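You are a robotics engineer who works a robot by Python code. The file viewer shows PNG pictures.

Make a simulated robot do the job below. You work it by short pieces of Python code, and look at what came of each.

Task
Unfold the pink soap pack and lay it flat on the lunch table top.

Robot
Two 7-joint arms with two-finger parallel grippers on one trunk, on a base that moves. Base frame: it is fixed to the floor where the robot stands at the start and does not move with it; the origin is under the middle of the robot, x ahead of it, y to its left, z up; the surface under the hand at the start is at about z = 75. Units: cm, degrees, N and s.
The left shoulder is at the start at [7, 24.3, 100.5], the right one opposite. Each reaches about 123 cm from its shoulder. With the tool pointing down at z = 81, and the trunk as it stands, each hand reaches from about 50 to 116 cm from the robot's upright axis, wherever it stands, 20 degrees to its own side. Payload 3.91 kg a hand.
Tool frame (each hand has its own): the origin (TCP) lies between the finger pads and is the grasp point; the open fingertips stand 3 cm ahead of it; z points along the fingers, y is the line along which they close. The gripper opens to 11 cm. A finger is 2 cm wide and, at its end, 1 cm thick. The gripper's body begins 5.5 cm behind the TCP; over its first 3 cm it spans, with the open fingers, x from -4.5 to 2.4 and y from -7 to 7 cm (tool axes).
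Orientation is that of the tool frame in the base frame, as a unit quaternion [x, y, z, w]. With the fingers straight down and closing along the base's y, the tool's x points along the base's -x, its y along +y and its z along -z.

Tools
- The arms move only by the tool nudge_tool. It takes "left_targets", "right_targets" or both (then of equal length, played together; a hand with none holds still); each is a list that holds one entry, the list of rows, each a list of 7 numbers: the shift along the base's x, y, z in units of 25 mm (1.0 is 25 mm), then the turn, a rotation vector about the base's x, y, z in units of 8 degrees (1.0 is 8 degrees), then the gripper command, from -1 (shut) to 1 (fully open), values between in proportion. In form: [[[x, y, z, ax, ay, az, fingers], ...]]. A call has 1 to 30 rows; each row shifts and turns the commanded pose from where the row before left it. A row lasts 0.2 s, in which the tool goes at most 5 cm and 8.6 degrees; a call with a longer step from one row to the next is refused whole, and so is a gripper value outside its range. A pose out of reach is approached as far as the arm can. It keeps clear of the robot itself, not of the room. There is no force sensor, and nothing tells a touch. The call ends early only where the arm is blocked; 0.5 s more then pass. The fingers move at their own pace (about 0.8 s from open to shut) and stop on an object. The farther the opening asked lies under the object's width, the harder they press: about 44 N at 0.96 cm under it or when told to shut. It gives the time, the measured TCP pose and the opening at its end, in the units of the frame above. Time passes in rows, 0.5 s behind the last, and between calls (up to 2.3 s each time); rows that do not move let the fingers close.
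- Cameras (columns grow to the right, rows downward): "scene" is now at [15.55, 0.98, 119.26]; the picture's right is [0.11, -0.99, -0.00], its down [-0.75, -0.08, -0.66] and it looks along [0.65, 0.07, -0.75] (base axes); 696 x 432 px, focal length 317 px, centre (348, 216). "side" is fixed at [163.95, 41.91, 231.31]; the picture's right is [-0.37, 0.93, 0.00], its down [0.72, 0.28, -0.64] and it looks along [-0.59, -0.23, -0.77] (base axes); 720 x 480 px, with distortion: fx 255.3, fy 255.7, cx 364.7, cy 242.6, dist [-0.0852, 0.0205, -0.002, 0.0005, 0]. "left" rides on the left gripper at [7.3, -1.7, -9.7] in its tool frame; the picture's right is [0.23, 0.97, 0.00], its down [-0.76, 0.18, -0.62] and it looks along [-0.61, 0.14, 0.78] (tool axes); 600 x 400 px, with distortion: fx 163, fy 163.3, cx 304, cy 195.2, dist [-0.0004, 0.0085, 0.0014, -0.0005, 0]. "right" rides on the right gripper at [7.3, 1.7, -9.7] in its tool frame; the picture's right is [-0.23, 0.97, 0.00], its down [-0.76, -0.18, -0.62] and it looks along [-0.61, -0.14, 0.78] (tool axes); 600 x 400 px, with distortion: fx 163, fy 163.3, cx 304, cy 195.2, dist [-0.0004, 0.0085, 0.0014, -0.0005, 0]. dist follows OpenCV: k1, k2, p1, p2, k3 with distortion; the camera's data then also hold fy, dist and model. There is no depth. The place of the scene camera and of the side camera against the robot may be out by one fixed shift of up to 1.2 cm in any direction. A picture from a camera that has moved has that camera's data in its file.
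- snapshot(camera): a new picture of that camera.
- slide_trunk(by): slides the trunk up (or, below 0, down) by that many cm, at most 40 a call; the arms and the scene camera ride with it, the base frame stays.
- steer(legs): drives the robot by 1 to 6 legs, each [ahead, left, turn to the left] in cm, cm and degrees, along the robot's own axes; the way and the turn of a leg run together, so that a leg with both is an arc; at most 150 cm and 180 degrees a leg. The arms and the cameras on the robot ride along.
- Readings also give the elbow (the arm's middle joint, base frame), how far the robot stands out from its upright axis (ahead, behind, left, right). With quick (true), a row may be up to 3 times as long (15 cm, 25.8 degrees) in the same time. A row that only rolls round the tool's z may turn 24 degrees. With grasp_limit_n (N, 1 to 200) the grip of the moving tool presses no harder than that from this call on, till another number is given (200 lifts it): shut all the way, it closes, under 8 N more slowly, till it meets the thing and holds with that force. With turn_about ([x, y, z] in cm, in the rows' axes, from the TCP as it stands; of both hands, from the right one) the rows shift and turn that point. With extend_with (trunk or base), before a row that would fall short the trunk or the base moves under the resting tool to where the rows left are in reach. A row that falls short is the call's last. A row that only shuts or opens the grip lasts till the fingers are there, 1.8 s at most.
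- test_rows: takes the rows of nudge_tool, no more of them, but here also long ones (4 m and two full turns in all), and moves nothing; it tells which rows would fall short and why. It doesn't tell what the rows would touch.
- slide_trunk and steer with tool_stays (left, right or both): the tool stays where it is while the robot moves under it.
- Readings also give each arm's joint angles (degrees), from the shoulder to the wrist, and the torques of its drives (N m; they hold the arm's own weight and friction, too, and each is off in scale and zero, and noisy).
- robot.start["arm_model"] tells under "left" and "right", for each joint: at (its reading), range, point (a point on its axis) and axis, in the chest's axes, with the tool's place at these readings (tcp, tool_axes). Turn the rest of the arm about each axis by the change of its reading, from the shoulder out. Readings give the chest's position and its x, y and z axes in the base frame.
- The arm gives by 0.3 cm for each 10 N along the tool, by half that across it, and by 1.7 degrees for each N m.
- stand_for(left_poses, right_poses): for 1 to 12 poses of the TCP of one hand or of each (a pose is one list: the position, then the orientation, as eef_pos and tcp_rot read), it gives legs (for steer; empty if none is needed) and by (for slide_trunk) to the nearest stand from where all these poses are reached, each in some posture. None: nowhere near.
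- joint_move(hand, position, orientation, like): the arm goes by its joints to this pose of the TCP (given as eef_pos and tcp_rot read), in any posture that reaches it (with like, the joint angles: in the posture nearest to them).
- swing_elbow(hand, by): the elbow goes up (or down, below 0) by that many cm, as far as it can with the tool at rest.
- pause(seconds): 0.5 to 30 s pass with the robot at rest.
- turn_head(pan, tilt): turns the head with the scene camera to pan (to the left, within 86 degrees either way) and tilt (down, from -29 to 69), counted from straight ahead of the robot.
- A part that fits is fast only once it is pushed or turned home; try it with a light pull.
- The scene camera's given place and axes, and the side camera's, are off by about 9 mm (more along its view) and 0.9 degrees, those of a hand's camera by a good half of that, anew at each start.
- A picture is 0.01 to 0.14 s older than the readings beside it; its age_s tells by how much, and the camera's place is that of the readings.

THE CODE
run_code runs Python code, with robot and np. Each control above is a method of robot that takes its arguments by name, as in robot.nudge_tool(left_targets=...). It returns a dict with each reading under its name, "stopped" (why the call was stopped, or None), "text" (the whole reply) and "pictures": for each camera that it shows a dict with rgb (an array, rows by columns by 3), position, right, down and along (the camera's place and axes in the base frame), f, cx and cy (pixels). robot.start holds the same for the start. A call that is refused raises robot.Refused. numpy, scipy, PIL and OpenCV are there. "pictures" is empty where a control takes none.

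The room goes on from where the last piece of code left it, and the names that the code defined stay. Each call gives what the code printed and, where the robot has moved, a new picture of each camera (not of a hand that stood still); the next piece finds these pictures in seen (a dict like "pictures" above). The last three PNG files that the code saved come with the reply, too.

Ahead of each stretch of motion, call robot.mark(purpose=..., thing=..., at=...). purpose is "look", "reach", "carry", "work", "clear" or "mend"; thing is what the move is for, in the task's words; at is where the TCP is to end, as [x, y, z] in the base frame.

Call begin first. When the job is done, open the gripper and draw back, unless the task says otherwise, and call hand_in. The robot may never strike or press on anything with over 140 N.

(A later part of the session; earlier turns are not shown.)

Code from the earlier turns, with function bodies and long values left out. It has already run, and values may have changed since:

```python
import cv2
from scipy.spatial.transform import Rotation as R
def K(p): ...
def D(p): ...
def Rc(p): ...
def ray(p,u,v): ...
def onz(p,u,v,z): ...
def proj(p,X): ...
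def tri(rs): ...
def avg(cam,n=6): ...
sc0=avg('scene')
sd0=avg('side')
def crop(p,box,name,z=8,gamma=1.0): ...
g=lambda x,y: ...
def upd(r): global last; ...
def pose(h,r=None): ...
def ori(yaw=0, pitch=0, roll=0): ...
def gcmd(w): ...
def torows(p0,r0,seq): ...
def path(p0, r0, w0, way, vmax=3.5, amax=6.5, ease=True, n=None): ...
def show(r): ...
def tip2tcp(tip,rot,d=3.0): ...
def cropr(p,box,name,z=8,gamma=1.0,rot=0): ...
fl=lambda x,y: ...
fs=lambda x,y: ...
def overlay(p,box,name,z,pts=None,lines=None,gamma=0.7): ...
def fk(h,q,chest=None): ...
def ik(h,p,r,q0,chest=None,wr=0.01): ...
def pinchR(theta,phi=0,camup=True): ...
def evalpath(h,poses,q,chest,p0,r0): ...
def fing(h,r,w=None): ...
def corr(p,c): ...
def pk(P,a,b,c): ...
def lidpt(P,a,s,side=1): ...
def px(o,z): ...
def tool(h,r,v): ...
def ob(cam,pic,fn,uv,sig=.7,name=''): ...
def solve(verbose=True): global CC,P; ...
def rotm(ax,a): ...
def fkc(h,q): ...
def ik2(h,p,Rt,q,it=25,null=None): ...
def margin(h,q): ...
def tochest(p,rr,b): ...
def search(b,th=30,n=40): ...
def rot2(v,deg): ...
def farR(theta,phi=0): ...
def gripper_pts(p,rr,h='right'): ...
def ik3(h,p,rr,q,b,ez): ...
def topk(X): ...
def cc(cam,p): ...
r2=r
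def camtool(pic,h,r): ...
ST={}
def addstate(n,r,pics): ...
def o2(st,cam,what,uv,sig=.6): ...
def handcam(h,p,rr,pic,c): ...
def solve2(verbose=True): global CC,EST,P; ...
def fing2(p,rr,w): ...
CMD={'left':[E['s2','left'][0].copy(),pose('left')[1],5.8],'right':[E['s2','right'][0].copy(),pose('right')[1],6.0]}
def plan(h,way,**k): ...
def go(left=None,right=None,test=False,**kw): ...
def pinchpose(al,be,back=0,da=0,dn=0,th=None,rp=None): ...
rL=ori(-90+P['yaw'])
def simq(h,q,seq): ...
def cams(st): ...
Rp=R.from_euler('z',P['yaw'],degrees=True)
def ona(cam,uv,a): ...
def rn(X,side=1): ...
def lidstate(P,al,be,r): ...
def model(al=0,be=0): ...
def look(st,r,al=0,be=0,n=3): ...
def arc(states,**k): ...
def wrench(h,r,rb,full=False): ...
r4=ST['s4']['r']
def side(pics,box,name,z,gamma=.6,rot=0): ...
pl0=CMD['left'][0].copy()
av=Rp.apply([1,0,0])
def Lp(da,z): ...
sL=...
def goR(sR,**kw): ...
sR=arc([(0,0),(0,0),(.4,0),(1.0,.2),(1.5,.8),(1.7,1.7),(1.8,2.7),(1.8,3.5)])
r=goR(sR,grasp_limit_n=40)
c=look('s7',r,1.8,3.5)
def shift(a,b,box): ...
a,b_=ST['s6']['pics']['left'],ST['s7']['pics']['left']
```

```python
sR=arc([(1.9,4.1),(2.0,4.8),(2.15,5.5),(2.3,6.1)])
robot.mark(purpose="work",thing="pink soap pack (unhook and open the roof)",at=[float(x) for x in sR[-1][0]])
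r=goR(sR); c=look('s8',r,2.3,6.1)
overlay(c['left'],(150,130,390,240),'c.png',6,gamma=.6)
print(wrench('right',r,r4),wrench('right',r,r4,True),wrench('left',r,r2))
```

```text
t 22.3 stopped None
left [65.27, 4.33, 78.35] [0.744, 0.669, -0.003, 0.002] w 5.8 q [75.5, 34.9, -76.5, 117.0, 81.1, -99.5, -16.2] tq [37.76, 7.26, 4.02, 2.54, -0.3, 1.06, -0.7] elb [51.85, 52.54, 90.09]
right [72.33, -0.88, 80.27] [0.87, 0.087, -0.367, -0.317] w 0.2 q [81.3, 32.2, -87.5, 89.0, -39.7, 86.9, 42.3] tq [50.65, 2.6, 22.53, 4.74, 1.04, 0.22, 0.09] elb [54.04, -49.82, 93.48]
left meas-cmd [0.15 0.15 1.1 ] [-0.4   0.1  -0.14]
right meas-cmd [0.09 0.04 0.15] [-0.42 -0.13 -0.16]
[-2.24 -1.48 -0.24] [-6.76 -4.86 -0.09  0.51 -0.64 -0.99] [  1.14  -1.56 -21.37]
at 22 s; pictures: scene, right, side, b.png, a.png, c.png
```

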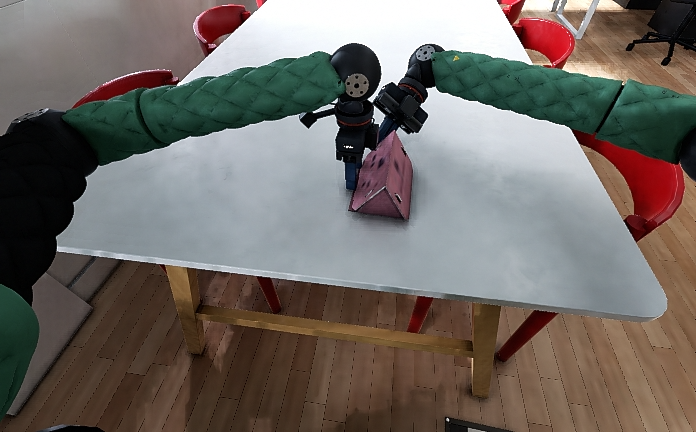

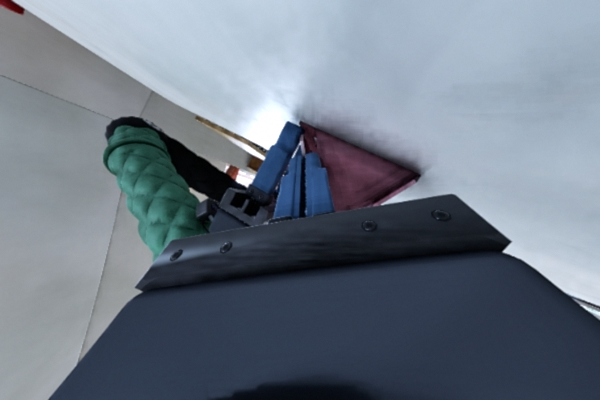

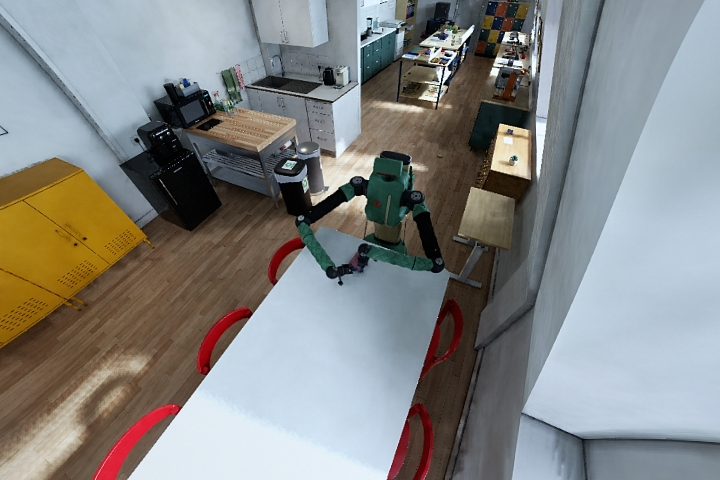

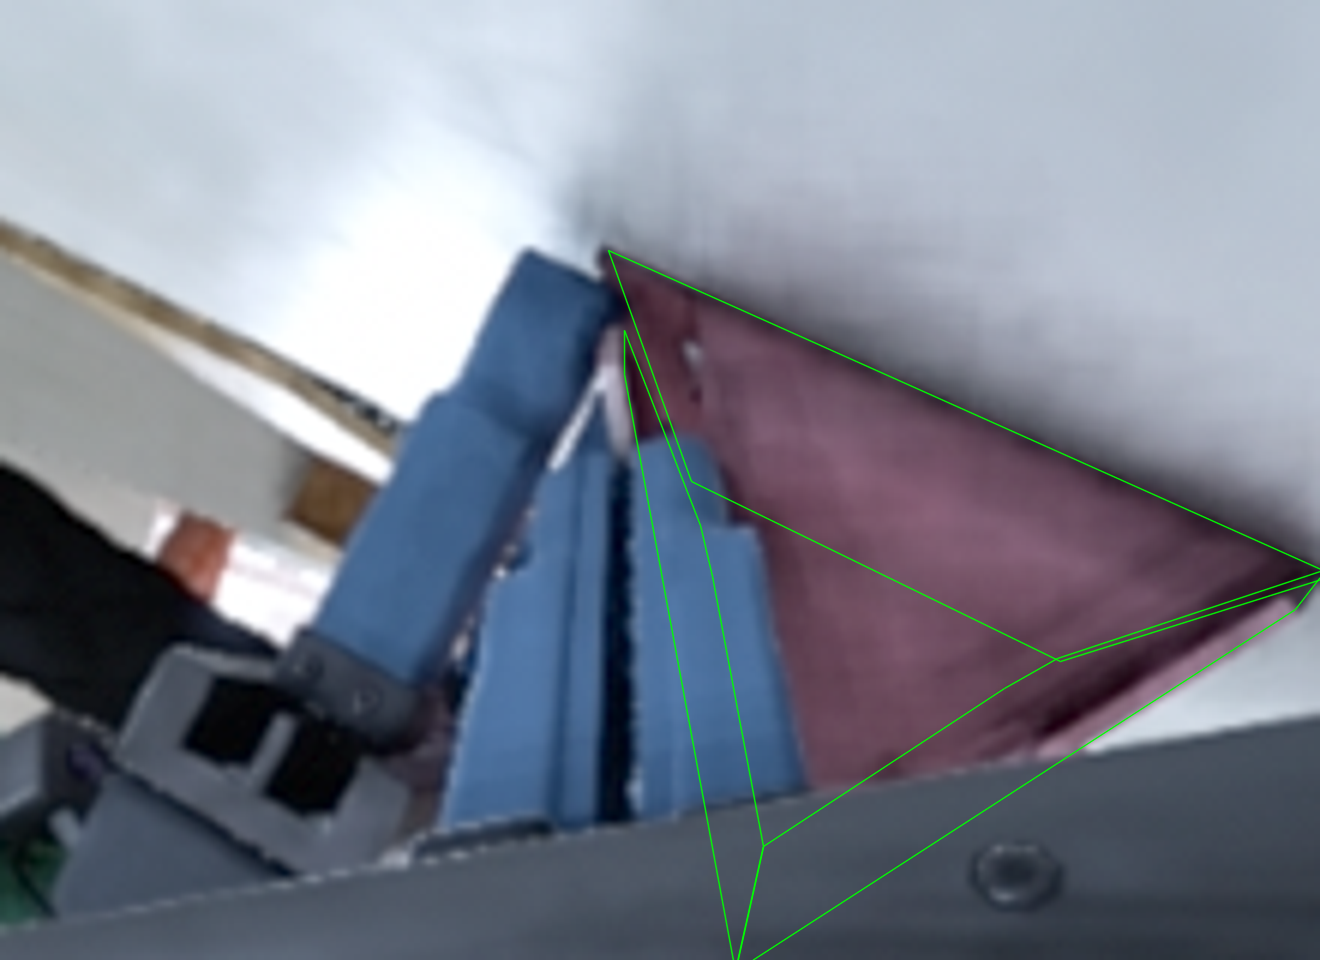

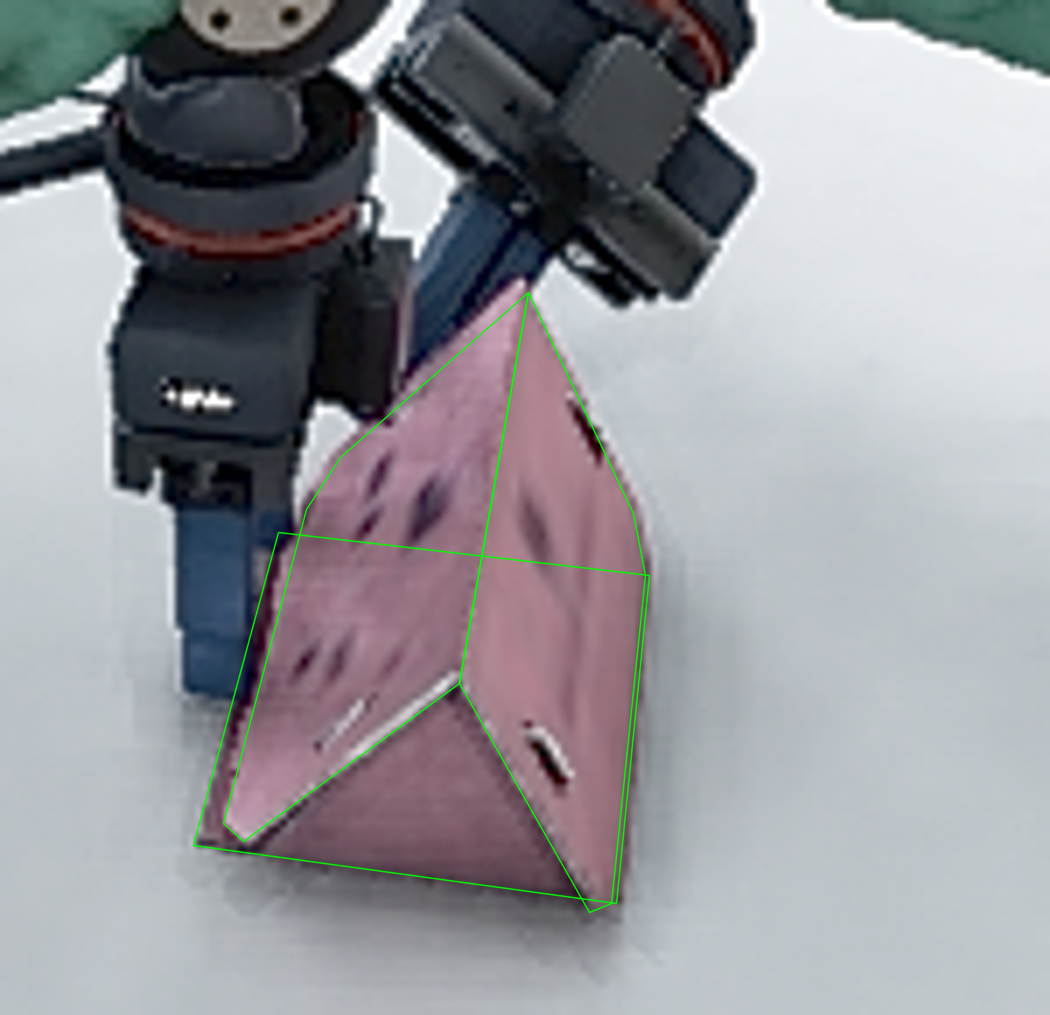

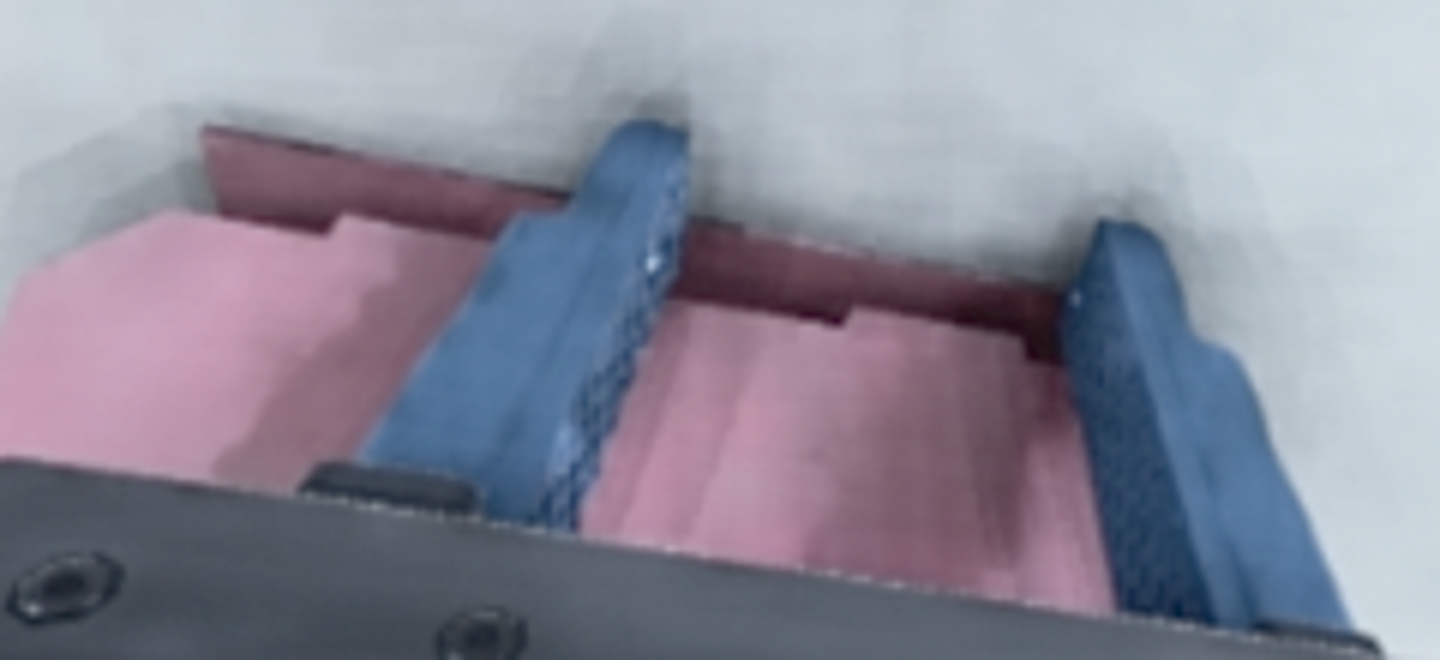

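```python
r8=r
keys=np.array([(2.3,6.1),(3.2,6.8),(5,7.1),(8,7.1),(12,7),(17,7),(22,7),(27,7),(32,7),(37,7),(42,7),(47,7.3),(52,8.2),(56,9.8),(59.5,11.8),(62,13.8),(63.5,15.3),(64,16)])
sA=arc(keys[1:])
for k in(5,9,13,17):
    p,rr,_=sA[k-1];bd,cm=gripper_pts(p,rr);print(keys[k],simq('right',r['right_joint angles'],sA[:k]),'body',bd[:,2].min().round(1),'cam',cm[:,2].min().round(1),'wrist',(p-rr.apply([0,0,19])).round(1))
go(None,sA,test=True)
sc=corr(sc0,CC['scene'])
for a,b2 in[((580,101),(270,280)),((683,180),(271,262)),((640,222),(298,241))]: print(tri([ray(sc,*a),ray(sd0,*b2)]))
for z in(72,76,80):print(z,[onz(sc,*uv,z).round() for uv in[(580,101),(640,118),(683,180),(640,222)]])
```

```text
[17.  7.] (array([ 75.,  34., -82.,  89., -34.,  85.,  31.]), array([ 52.4, -52. ,  90.1])) body 77.4 cam 78.0 wrist [ 85.1 -14.1  89.4]
[37.  7.] (array([ 68.,  37., -74.,  90., -27.,  84.,  16.]), array([ 49.5, -54.4,  85.6])) body 77.3 cam 79.4 wrist [ 84.6 -18.7  87. ]
[56.   9.8] (array([ 60.,  38., -66.,  89., -19.,  87.,   0.]), array([ 46.8, -55.1,  80.5])) body 76.5 cam 80.0 wrist [ 84.3 -22.1  83.1]
[64. 16.] (array([ 55.,  37., -61.,  88., -13.,  89.,  -9.]), array([ 45.5, -54.4,  77.2])) body 75.1 cam 79.6 wrist [ 84.2 -22.8  80.4]
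17 every row is in reach
(array([101.55892508, -55.54305908,  75.0797373 ]), [np.float64(0.4206745672153832), np.float64(0.420674567215373)])
(array([ 81.25480847, -74.34188406,  64.65418802]), [np.float64(2.3716907725802043), np.float64(2.371690772580184)])
(array([ 61.15953728, -55.93453965,  71.4827859 ]), [np.float64(2.1201957505657103), np.float64(2.120195750565715)])
72 [array([107., -59.,  72.]), array([ 99., -71.,  72.]), array([ 73., -68.,  72.]), array([ 60., -52.,  72.])]
76 [array([ 99., -54.,  76.]), array([ 92., -65.,  76.]), array([ 68., -62.,  76.]), array([ 56., -48.,  76.])]
80 [array([ 92., -49.,  80.]), array([ 85., -59.,  80.]), array([ 64., -56.,  80.]), array([ 52., -44.,  80.])]
at 22 s; pictures: scene, side
```

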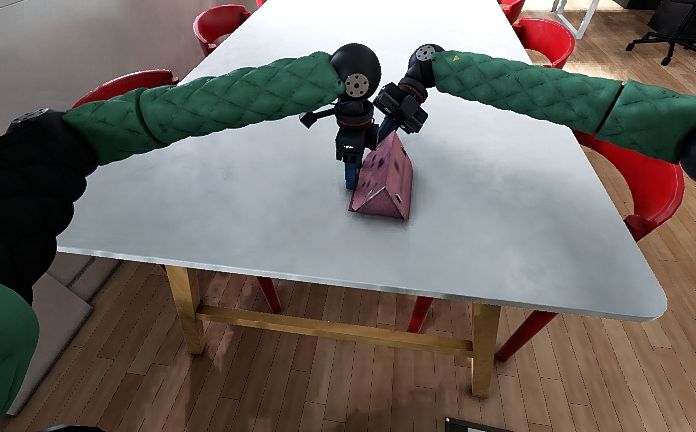

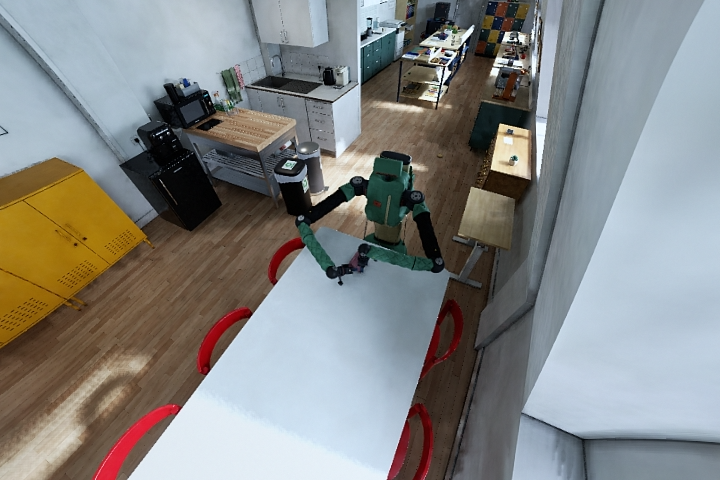

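```python
av=Rp.apply([1,0,0]);bv=Rp.apply([0,1,0])
pl0,rl0,_=CMD['left'];piv=pl0+[0,0,-3]-bv*.47
def lean(d):
    q=R.from_rotvec(av*np.radians(-d));return (piv+q.apply(pl0-piv),q*rl0,5.8)
sL=[lean(1.5),lean(3),lean(4)]
sR=arc([(2.3,6.3),(2.6,6.8),(3.4,7.1),(5,7.2),(7.5,7.2),(10.5,7.2),(13.5,7.1),(16,7)])
robot.mark(purpose="work",thing="pink soap pack (open the roof)",at=[float(x) for x in sR[-1][0]])
r=go(sL,sR); c=look('s9',r,16,7)
overlay(c['left'],(150,130,390,240),'c.png',6,gamma=.6)
print(wrench('right',r,r4),wrench('left',r,r2))
```

```text
t 24.3 stopped None
left [65.31, 4.44, 78.18] [0.744, 0.666, -0.029, 0.028] w 5.8 q [74.1, 36.4, -74.8, 117.4, 81.9, -96.1, -17.8] tq [36.84, 10.97, 2.83, 1.56, -0.7, -0.02, -0.54] elb [50.86, 53.48, 89.09]
right [72.21, -2.14, 81.92] [0.826, 0.137, -0.339, -0.429] w 0.2 q [76.5, 35.1, -81.3, 90.5, -35.4, 84.0, 32.3] tq [49.16, 6.07, 22.46, 5.45, 0.95, 1.06, 0.14] elb [52.02, -52.4, 90.27]
left meas-cmd [0.17 0.06 0.97] [-0.64 -0.1  -0.39]
right meas-cmd [0.11 0.14 0.13] [ 0.26 -0.19 -0.51]
[-4.04 -5.19 -0.47] [  1.87   2.02 -23.22]
at 24 s; pictures: scene, right, left, side, b.png, a.png, c.png
```

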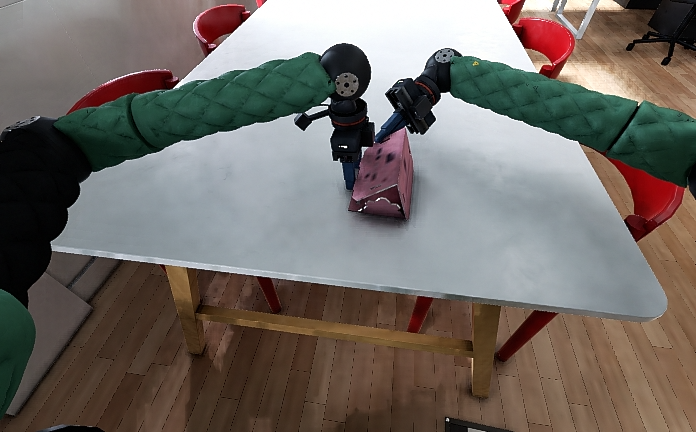

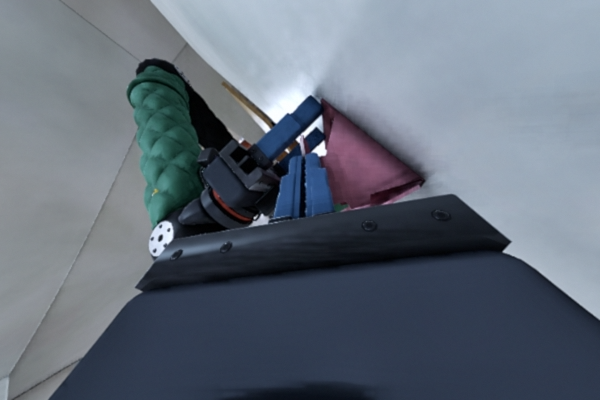

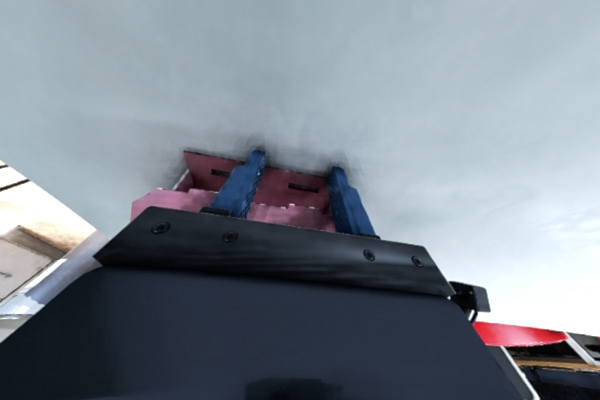

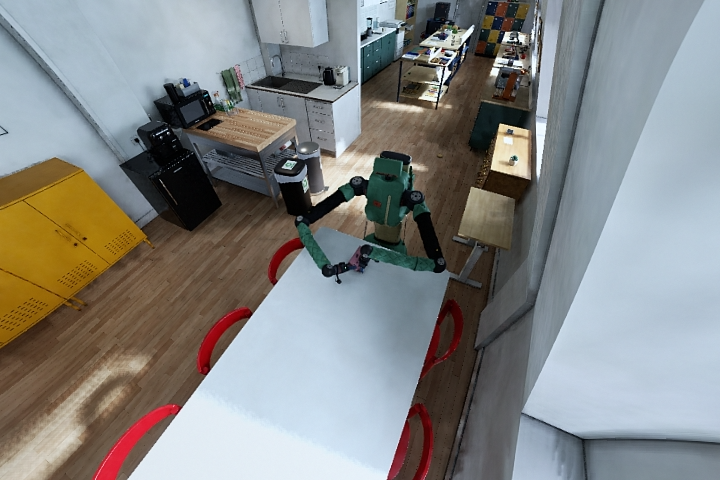

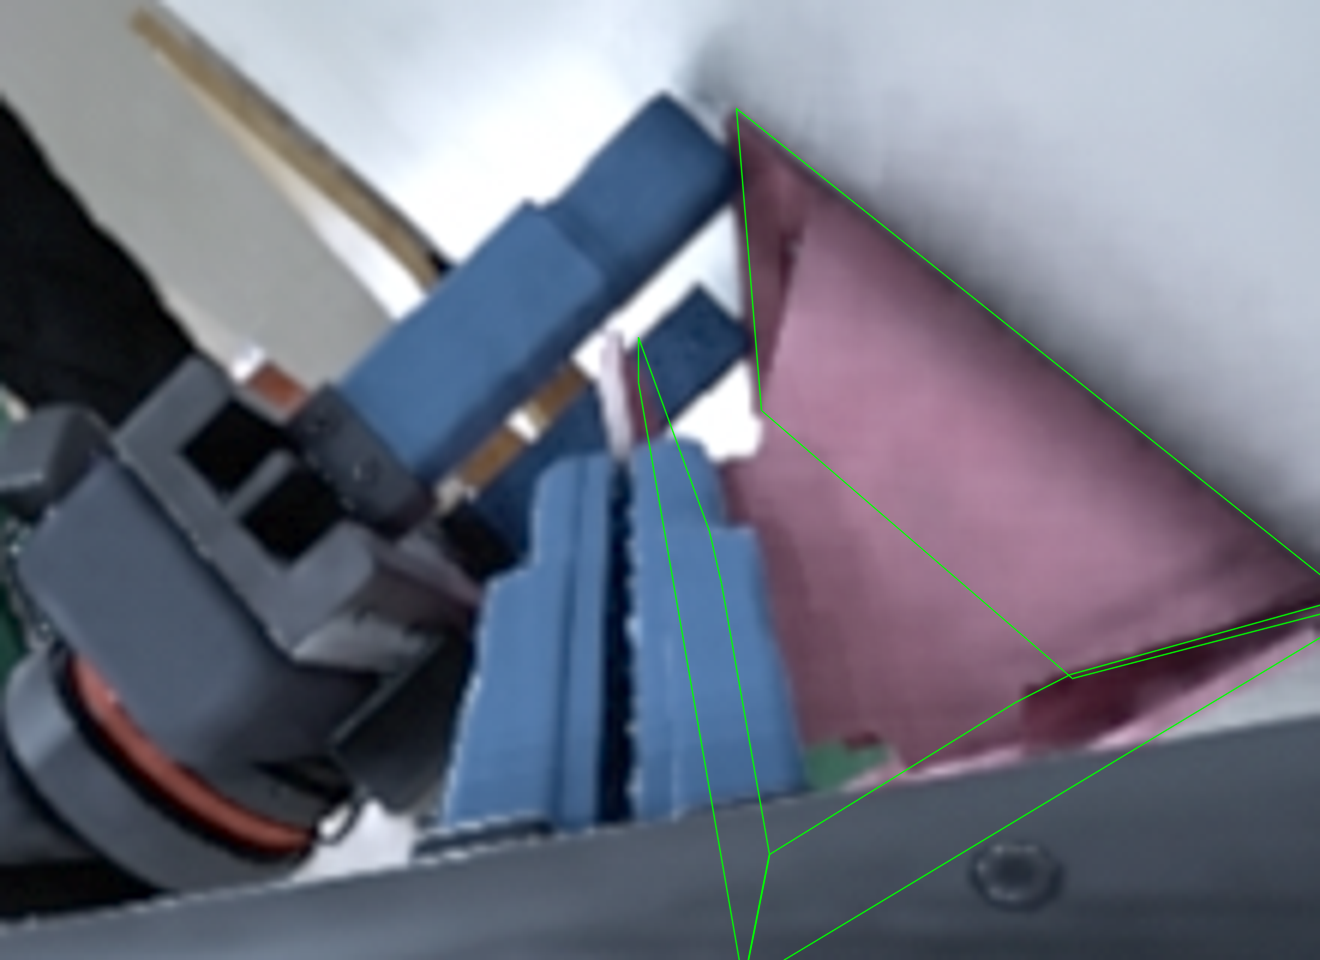

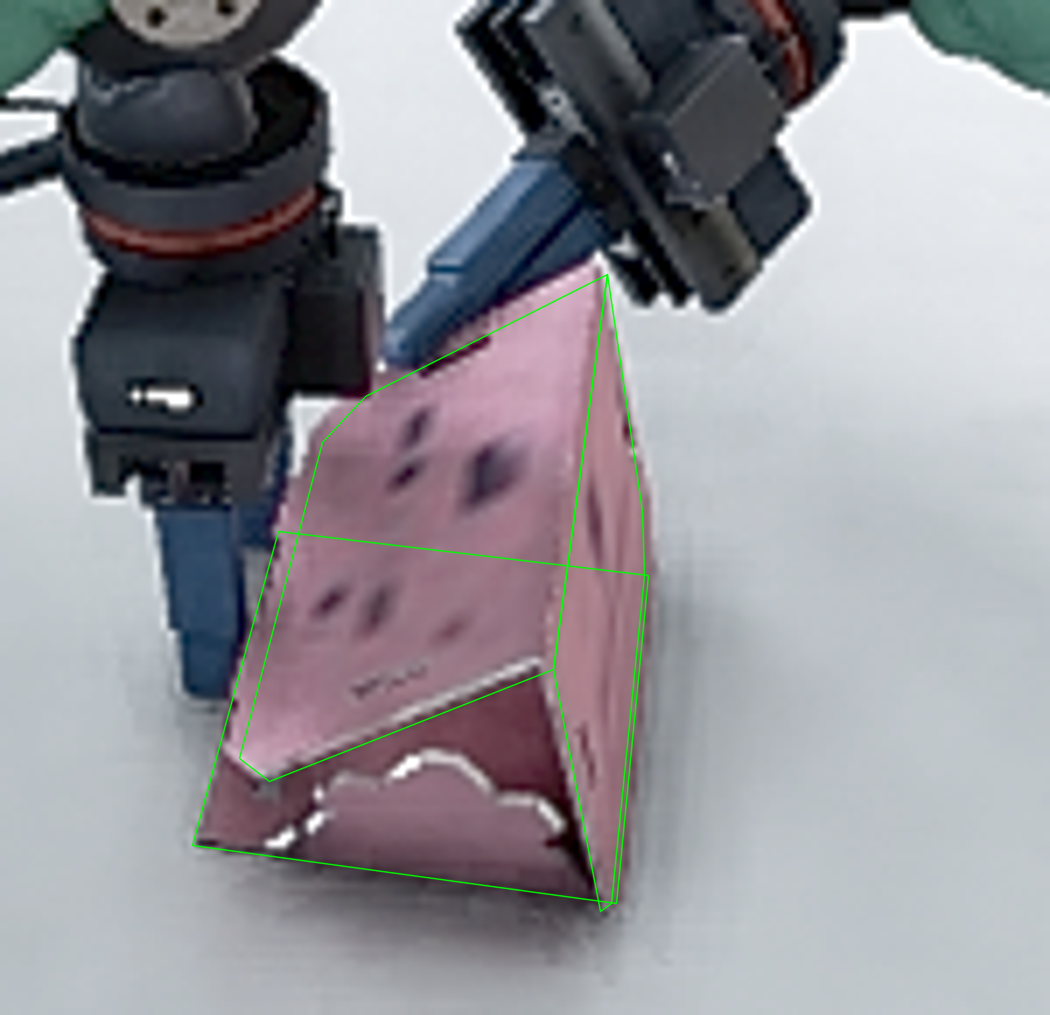

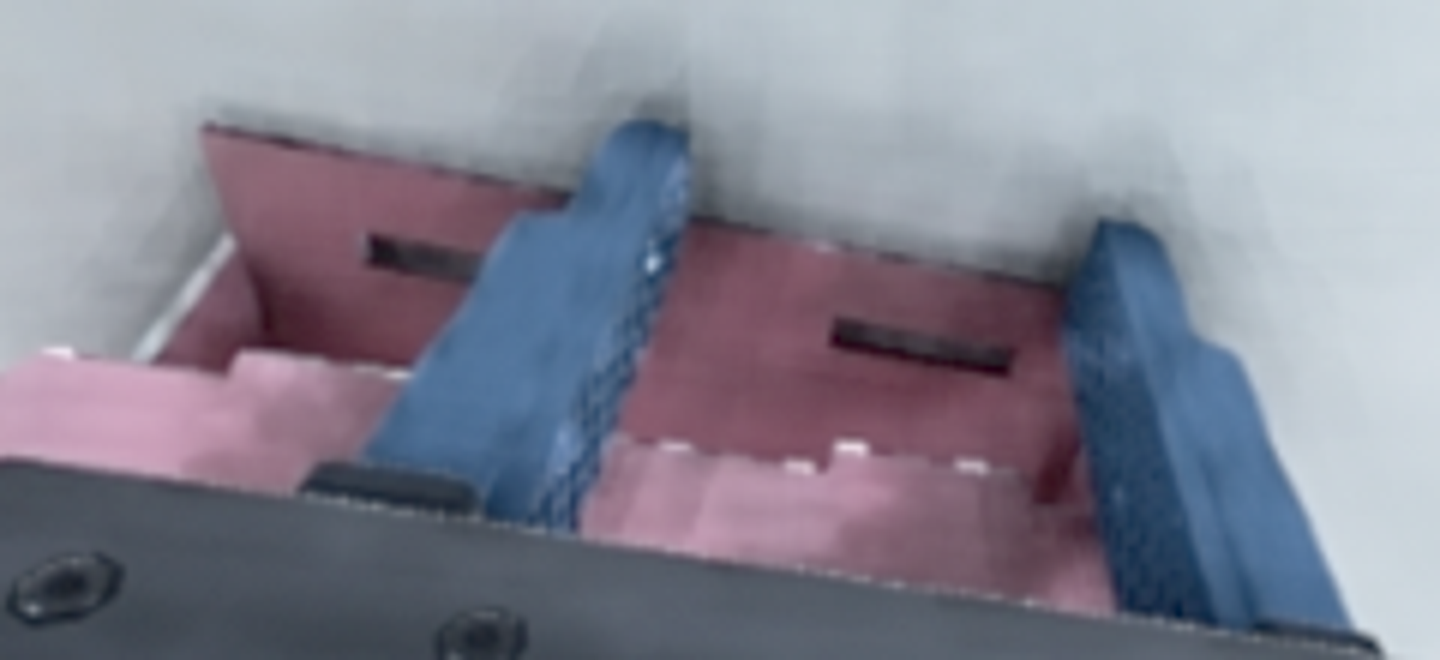

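```python
r9=r
def gable(end,g):
    d=np.array([P['W'],.2-P['H']]);d/=np.linalg.norm(d);n=np.array([-d[1],d[0]]);top=np.array([0,P['H']])
    prof=[(9.45,-.22),(5.5,-.22),(5.5,.3),(5.3,.5),(3.7,.5),(3.5,.3),(3.5,-.22),(.6,-.22)]
    l=[top+r_*d+n_*n for r_,n_ in prof];l=l+[np.array([-x[0],x[1]]) for x in l[::-1]];l.append(l[0])
    s=-1 if end=='N' else 1;a0=0 if end=='N' else P['L'];gr=np.radians(g)
    return [pk(P,a0+s*(c-.12)*np.sin(gr),b,.12+(c-.12)*np.cos(gr)) for b,c in l]
overlay(c['right'],(280,80,440,220),'b.png',8,lines=[gable('F',10),gable('F',25)],gamma=.6)
overlay(c['scene'],(340,160,420,230),'a.png',13,lines=[gable('N',20)],gamma=.6)
crop(c['side' if 'side' in c else 'right'],(280,80,440,220),'c.png',8,.6)
p,rr=ST['s9']['right']
print([topk(p+rr.apply([x,y,3])).round(2) for x in(-1,1) for y in(.1,1.1)])
```

```text
[array([14.07,  2.48,  6.21]), array([14.06,  1.88,  5.41]), array([15.42,  3.66,  5.33]), array([15.41,  3.06,  4.53])]
at 24 s; pictures: b.png, a.png, c.png
```

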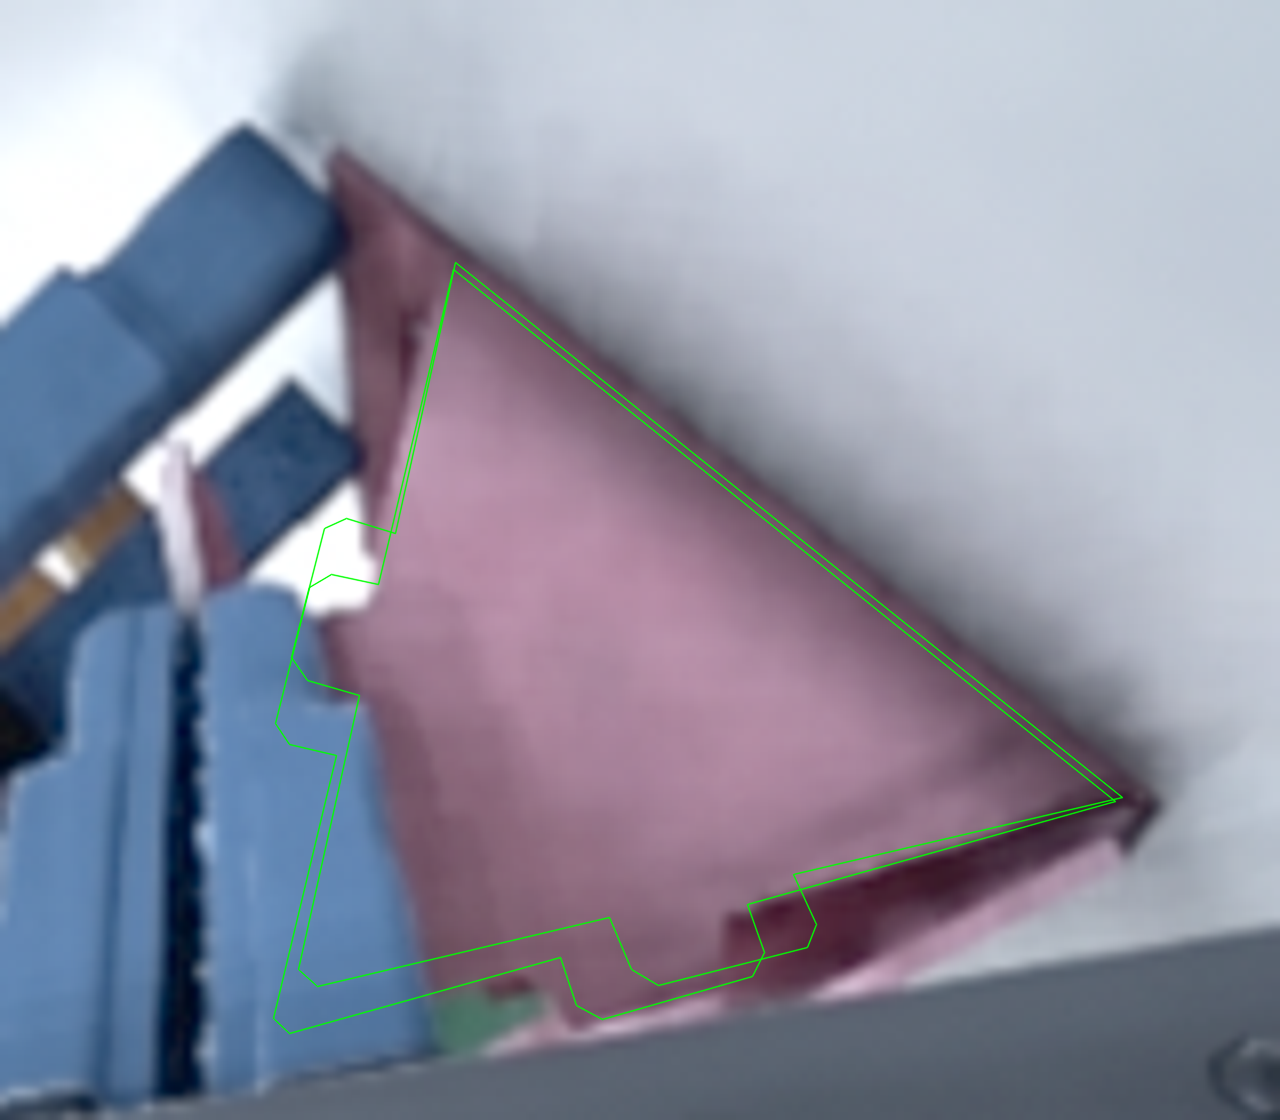

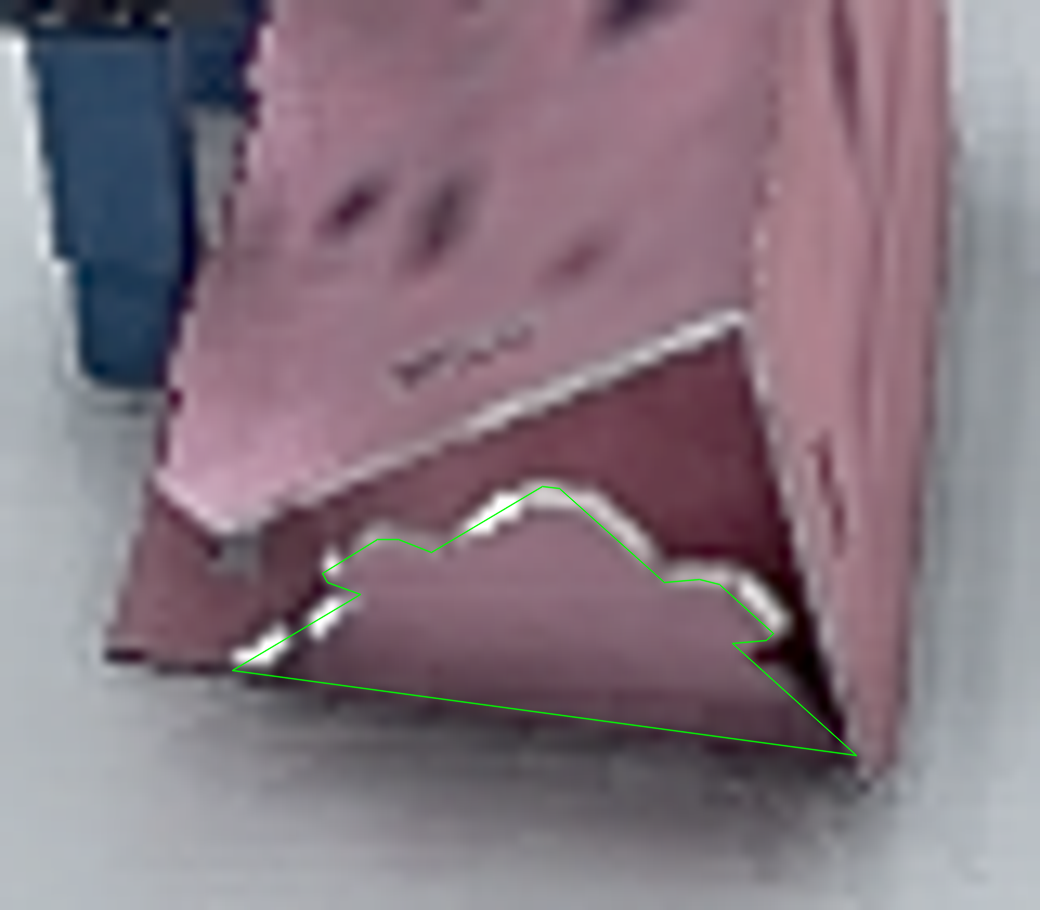

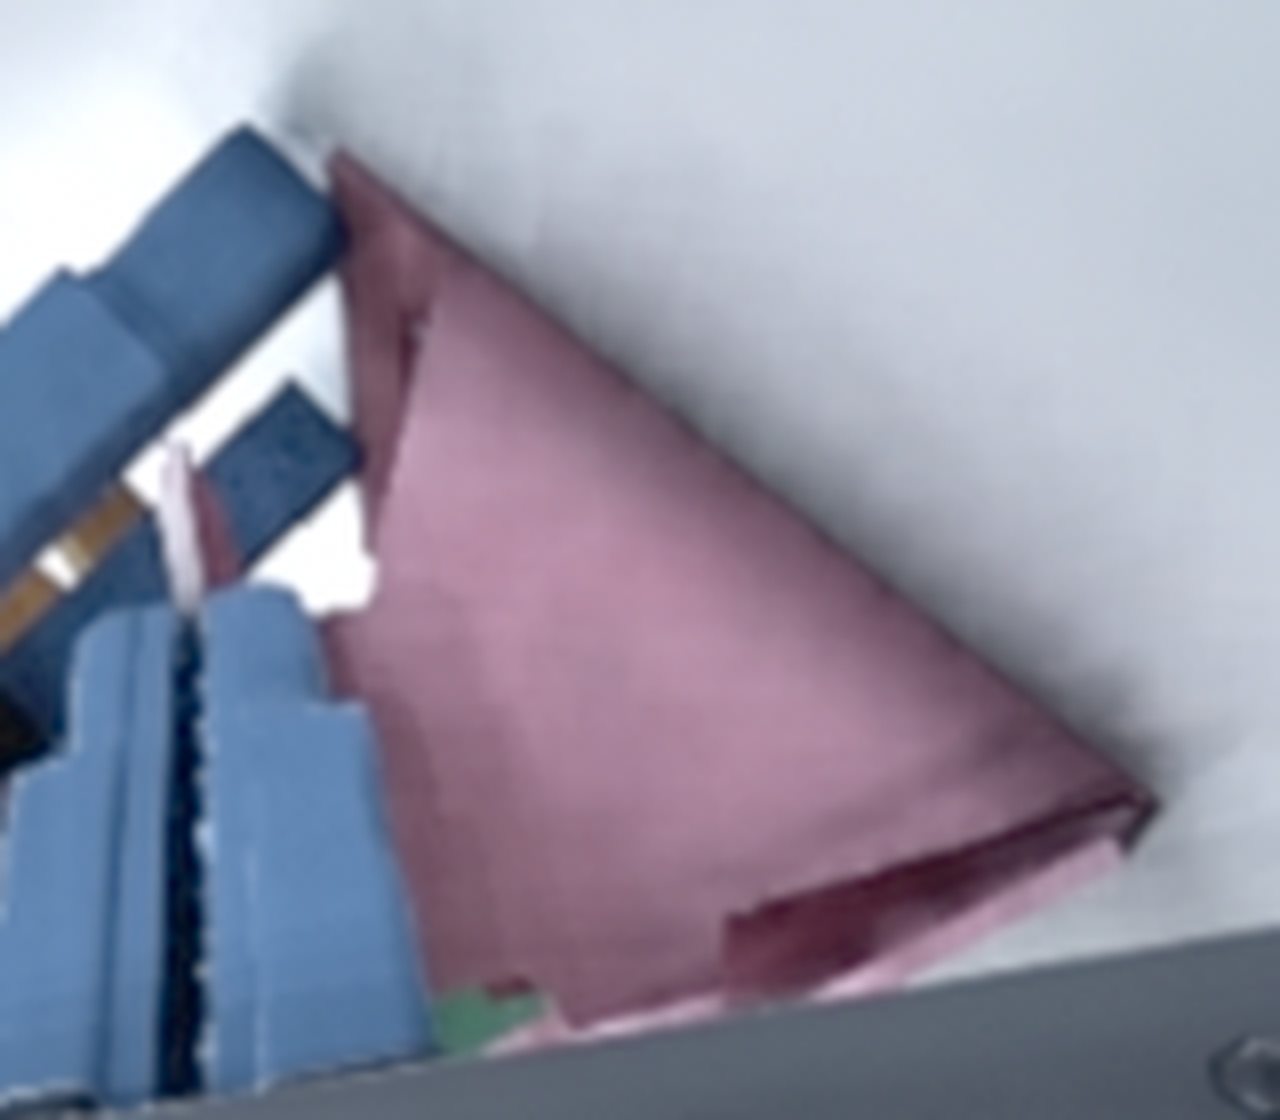

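```python
robot.mark(purpose="work",thing="pink soap pack (open the roof)",at=[float(x) for x in pinchpose(44,10,da=.03)[0]])
r=upd(robot.swing_elbow(hand='right',by=13));show(r);print(wrench('left',r,r2))
keys=[(17.5,7),(20.5,7),(24,7.3),(28,8.3),(32,9.2),(36.5,10),(40.5,10),(44,10)]
sR=arc(keys)
print(simq('right',r['right_joint angles'],sR+arc([(52,11),(58,13),(64,16)])))
def lean(d,dz=0):
    q=R.from_rotvec(av*np.radians(-d));return (piv+q.apply(pl0-piv)+[0,0,dz],q*rl0,5.8)
sL=[lean(4,.05),lean(4.5,.1),lean(5.2,.15),lean(6,.2),lean(6.5,.25)]
if r['stopped'] is None and r['right_elbow'][2]>97:
    r=go(sL,sR); c=look('s10',r,44,10)
    overlay(c['left'],(150,130,390,240),'c.png',6,gamma=.6)
    print(wrench('left',r,r2))
```

```text
t 25.8 stopped None
left [65.31, 4.44, 78.18] [0.744, 0.667, -0.03, 0.027] w 5.8 q [74.5, 36.4, -74.9, 117.4, 82.3, -96.1, -17.6] tq [37.66, 9.5, 4.42, 1.98, -0.92, 0.41, -0.41] elb [51.14, 53.43, 89.03]
right [72.12, -2.35, 81.8] [0.826, 0.136, -0.34, -0.428] w 0.2 q [95.9, 33.7, -109.3, 90.5, -16.7, 76.8, 16.9] tq [49.24, -1.75, 19.94, 2.14, 0.28, 0.14, 0.06] elb [53.89, -51.33, 104.09]
[  2.99   0.28 -21.41]
(array([ 74.,  41., -89.,  88.,   2.,  88., -25.]), array([ 48.7, -57. ,  89.2]))
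t 27.7 stopped None
left [65.4, 4.52, 78.18] [0.744, 0.666, -0.043, 0.039] w 5.8 q [73.7, 37.1, -74.1, 117.7, 82.6, -94.6, -18.3] tq [41.87, 7.84, 7.65, 2.28, -0.38, 0.53, -0.66] elb [50.73, 53.88, 88.48]
right [71.68, -6.05, 84.35] [0.693, 0.235, -0.271, -0.626] w 0.2 q [84.8, 40.2, -97.3, 91.4, -6.9, 79.7, -5.5] tq [47.63, 1.42, 21.06, 1.9, 0.3, -0.33, -0.01] elb [50.54, -56.39, 95.88]
left meas-cmd [0.24 0.01 0.75] [-0.16 -0.02 -0.39]
right meas-cmd [-0.03  0.05  0.25] [-0.15  0.15 -0.13]
[  1.01  -0.55 -14.14]
at 28 s; pictures: scene, right, side, b.png, a.png, c.png
```

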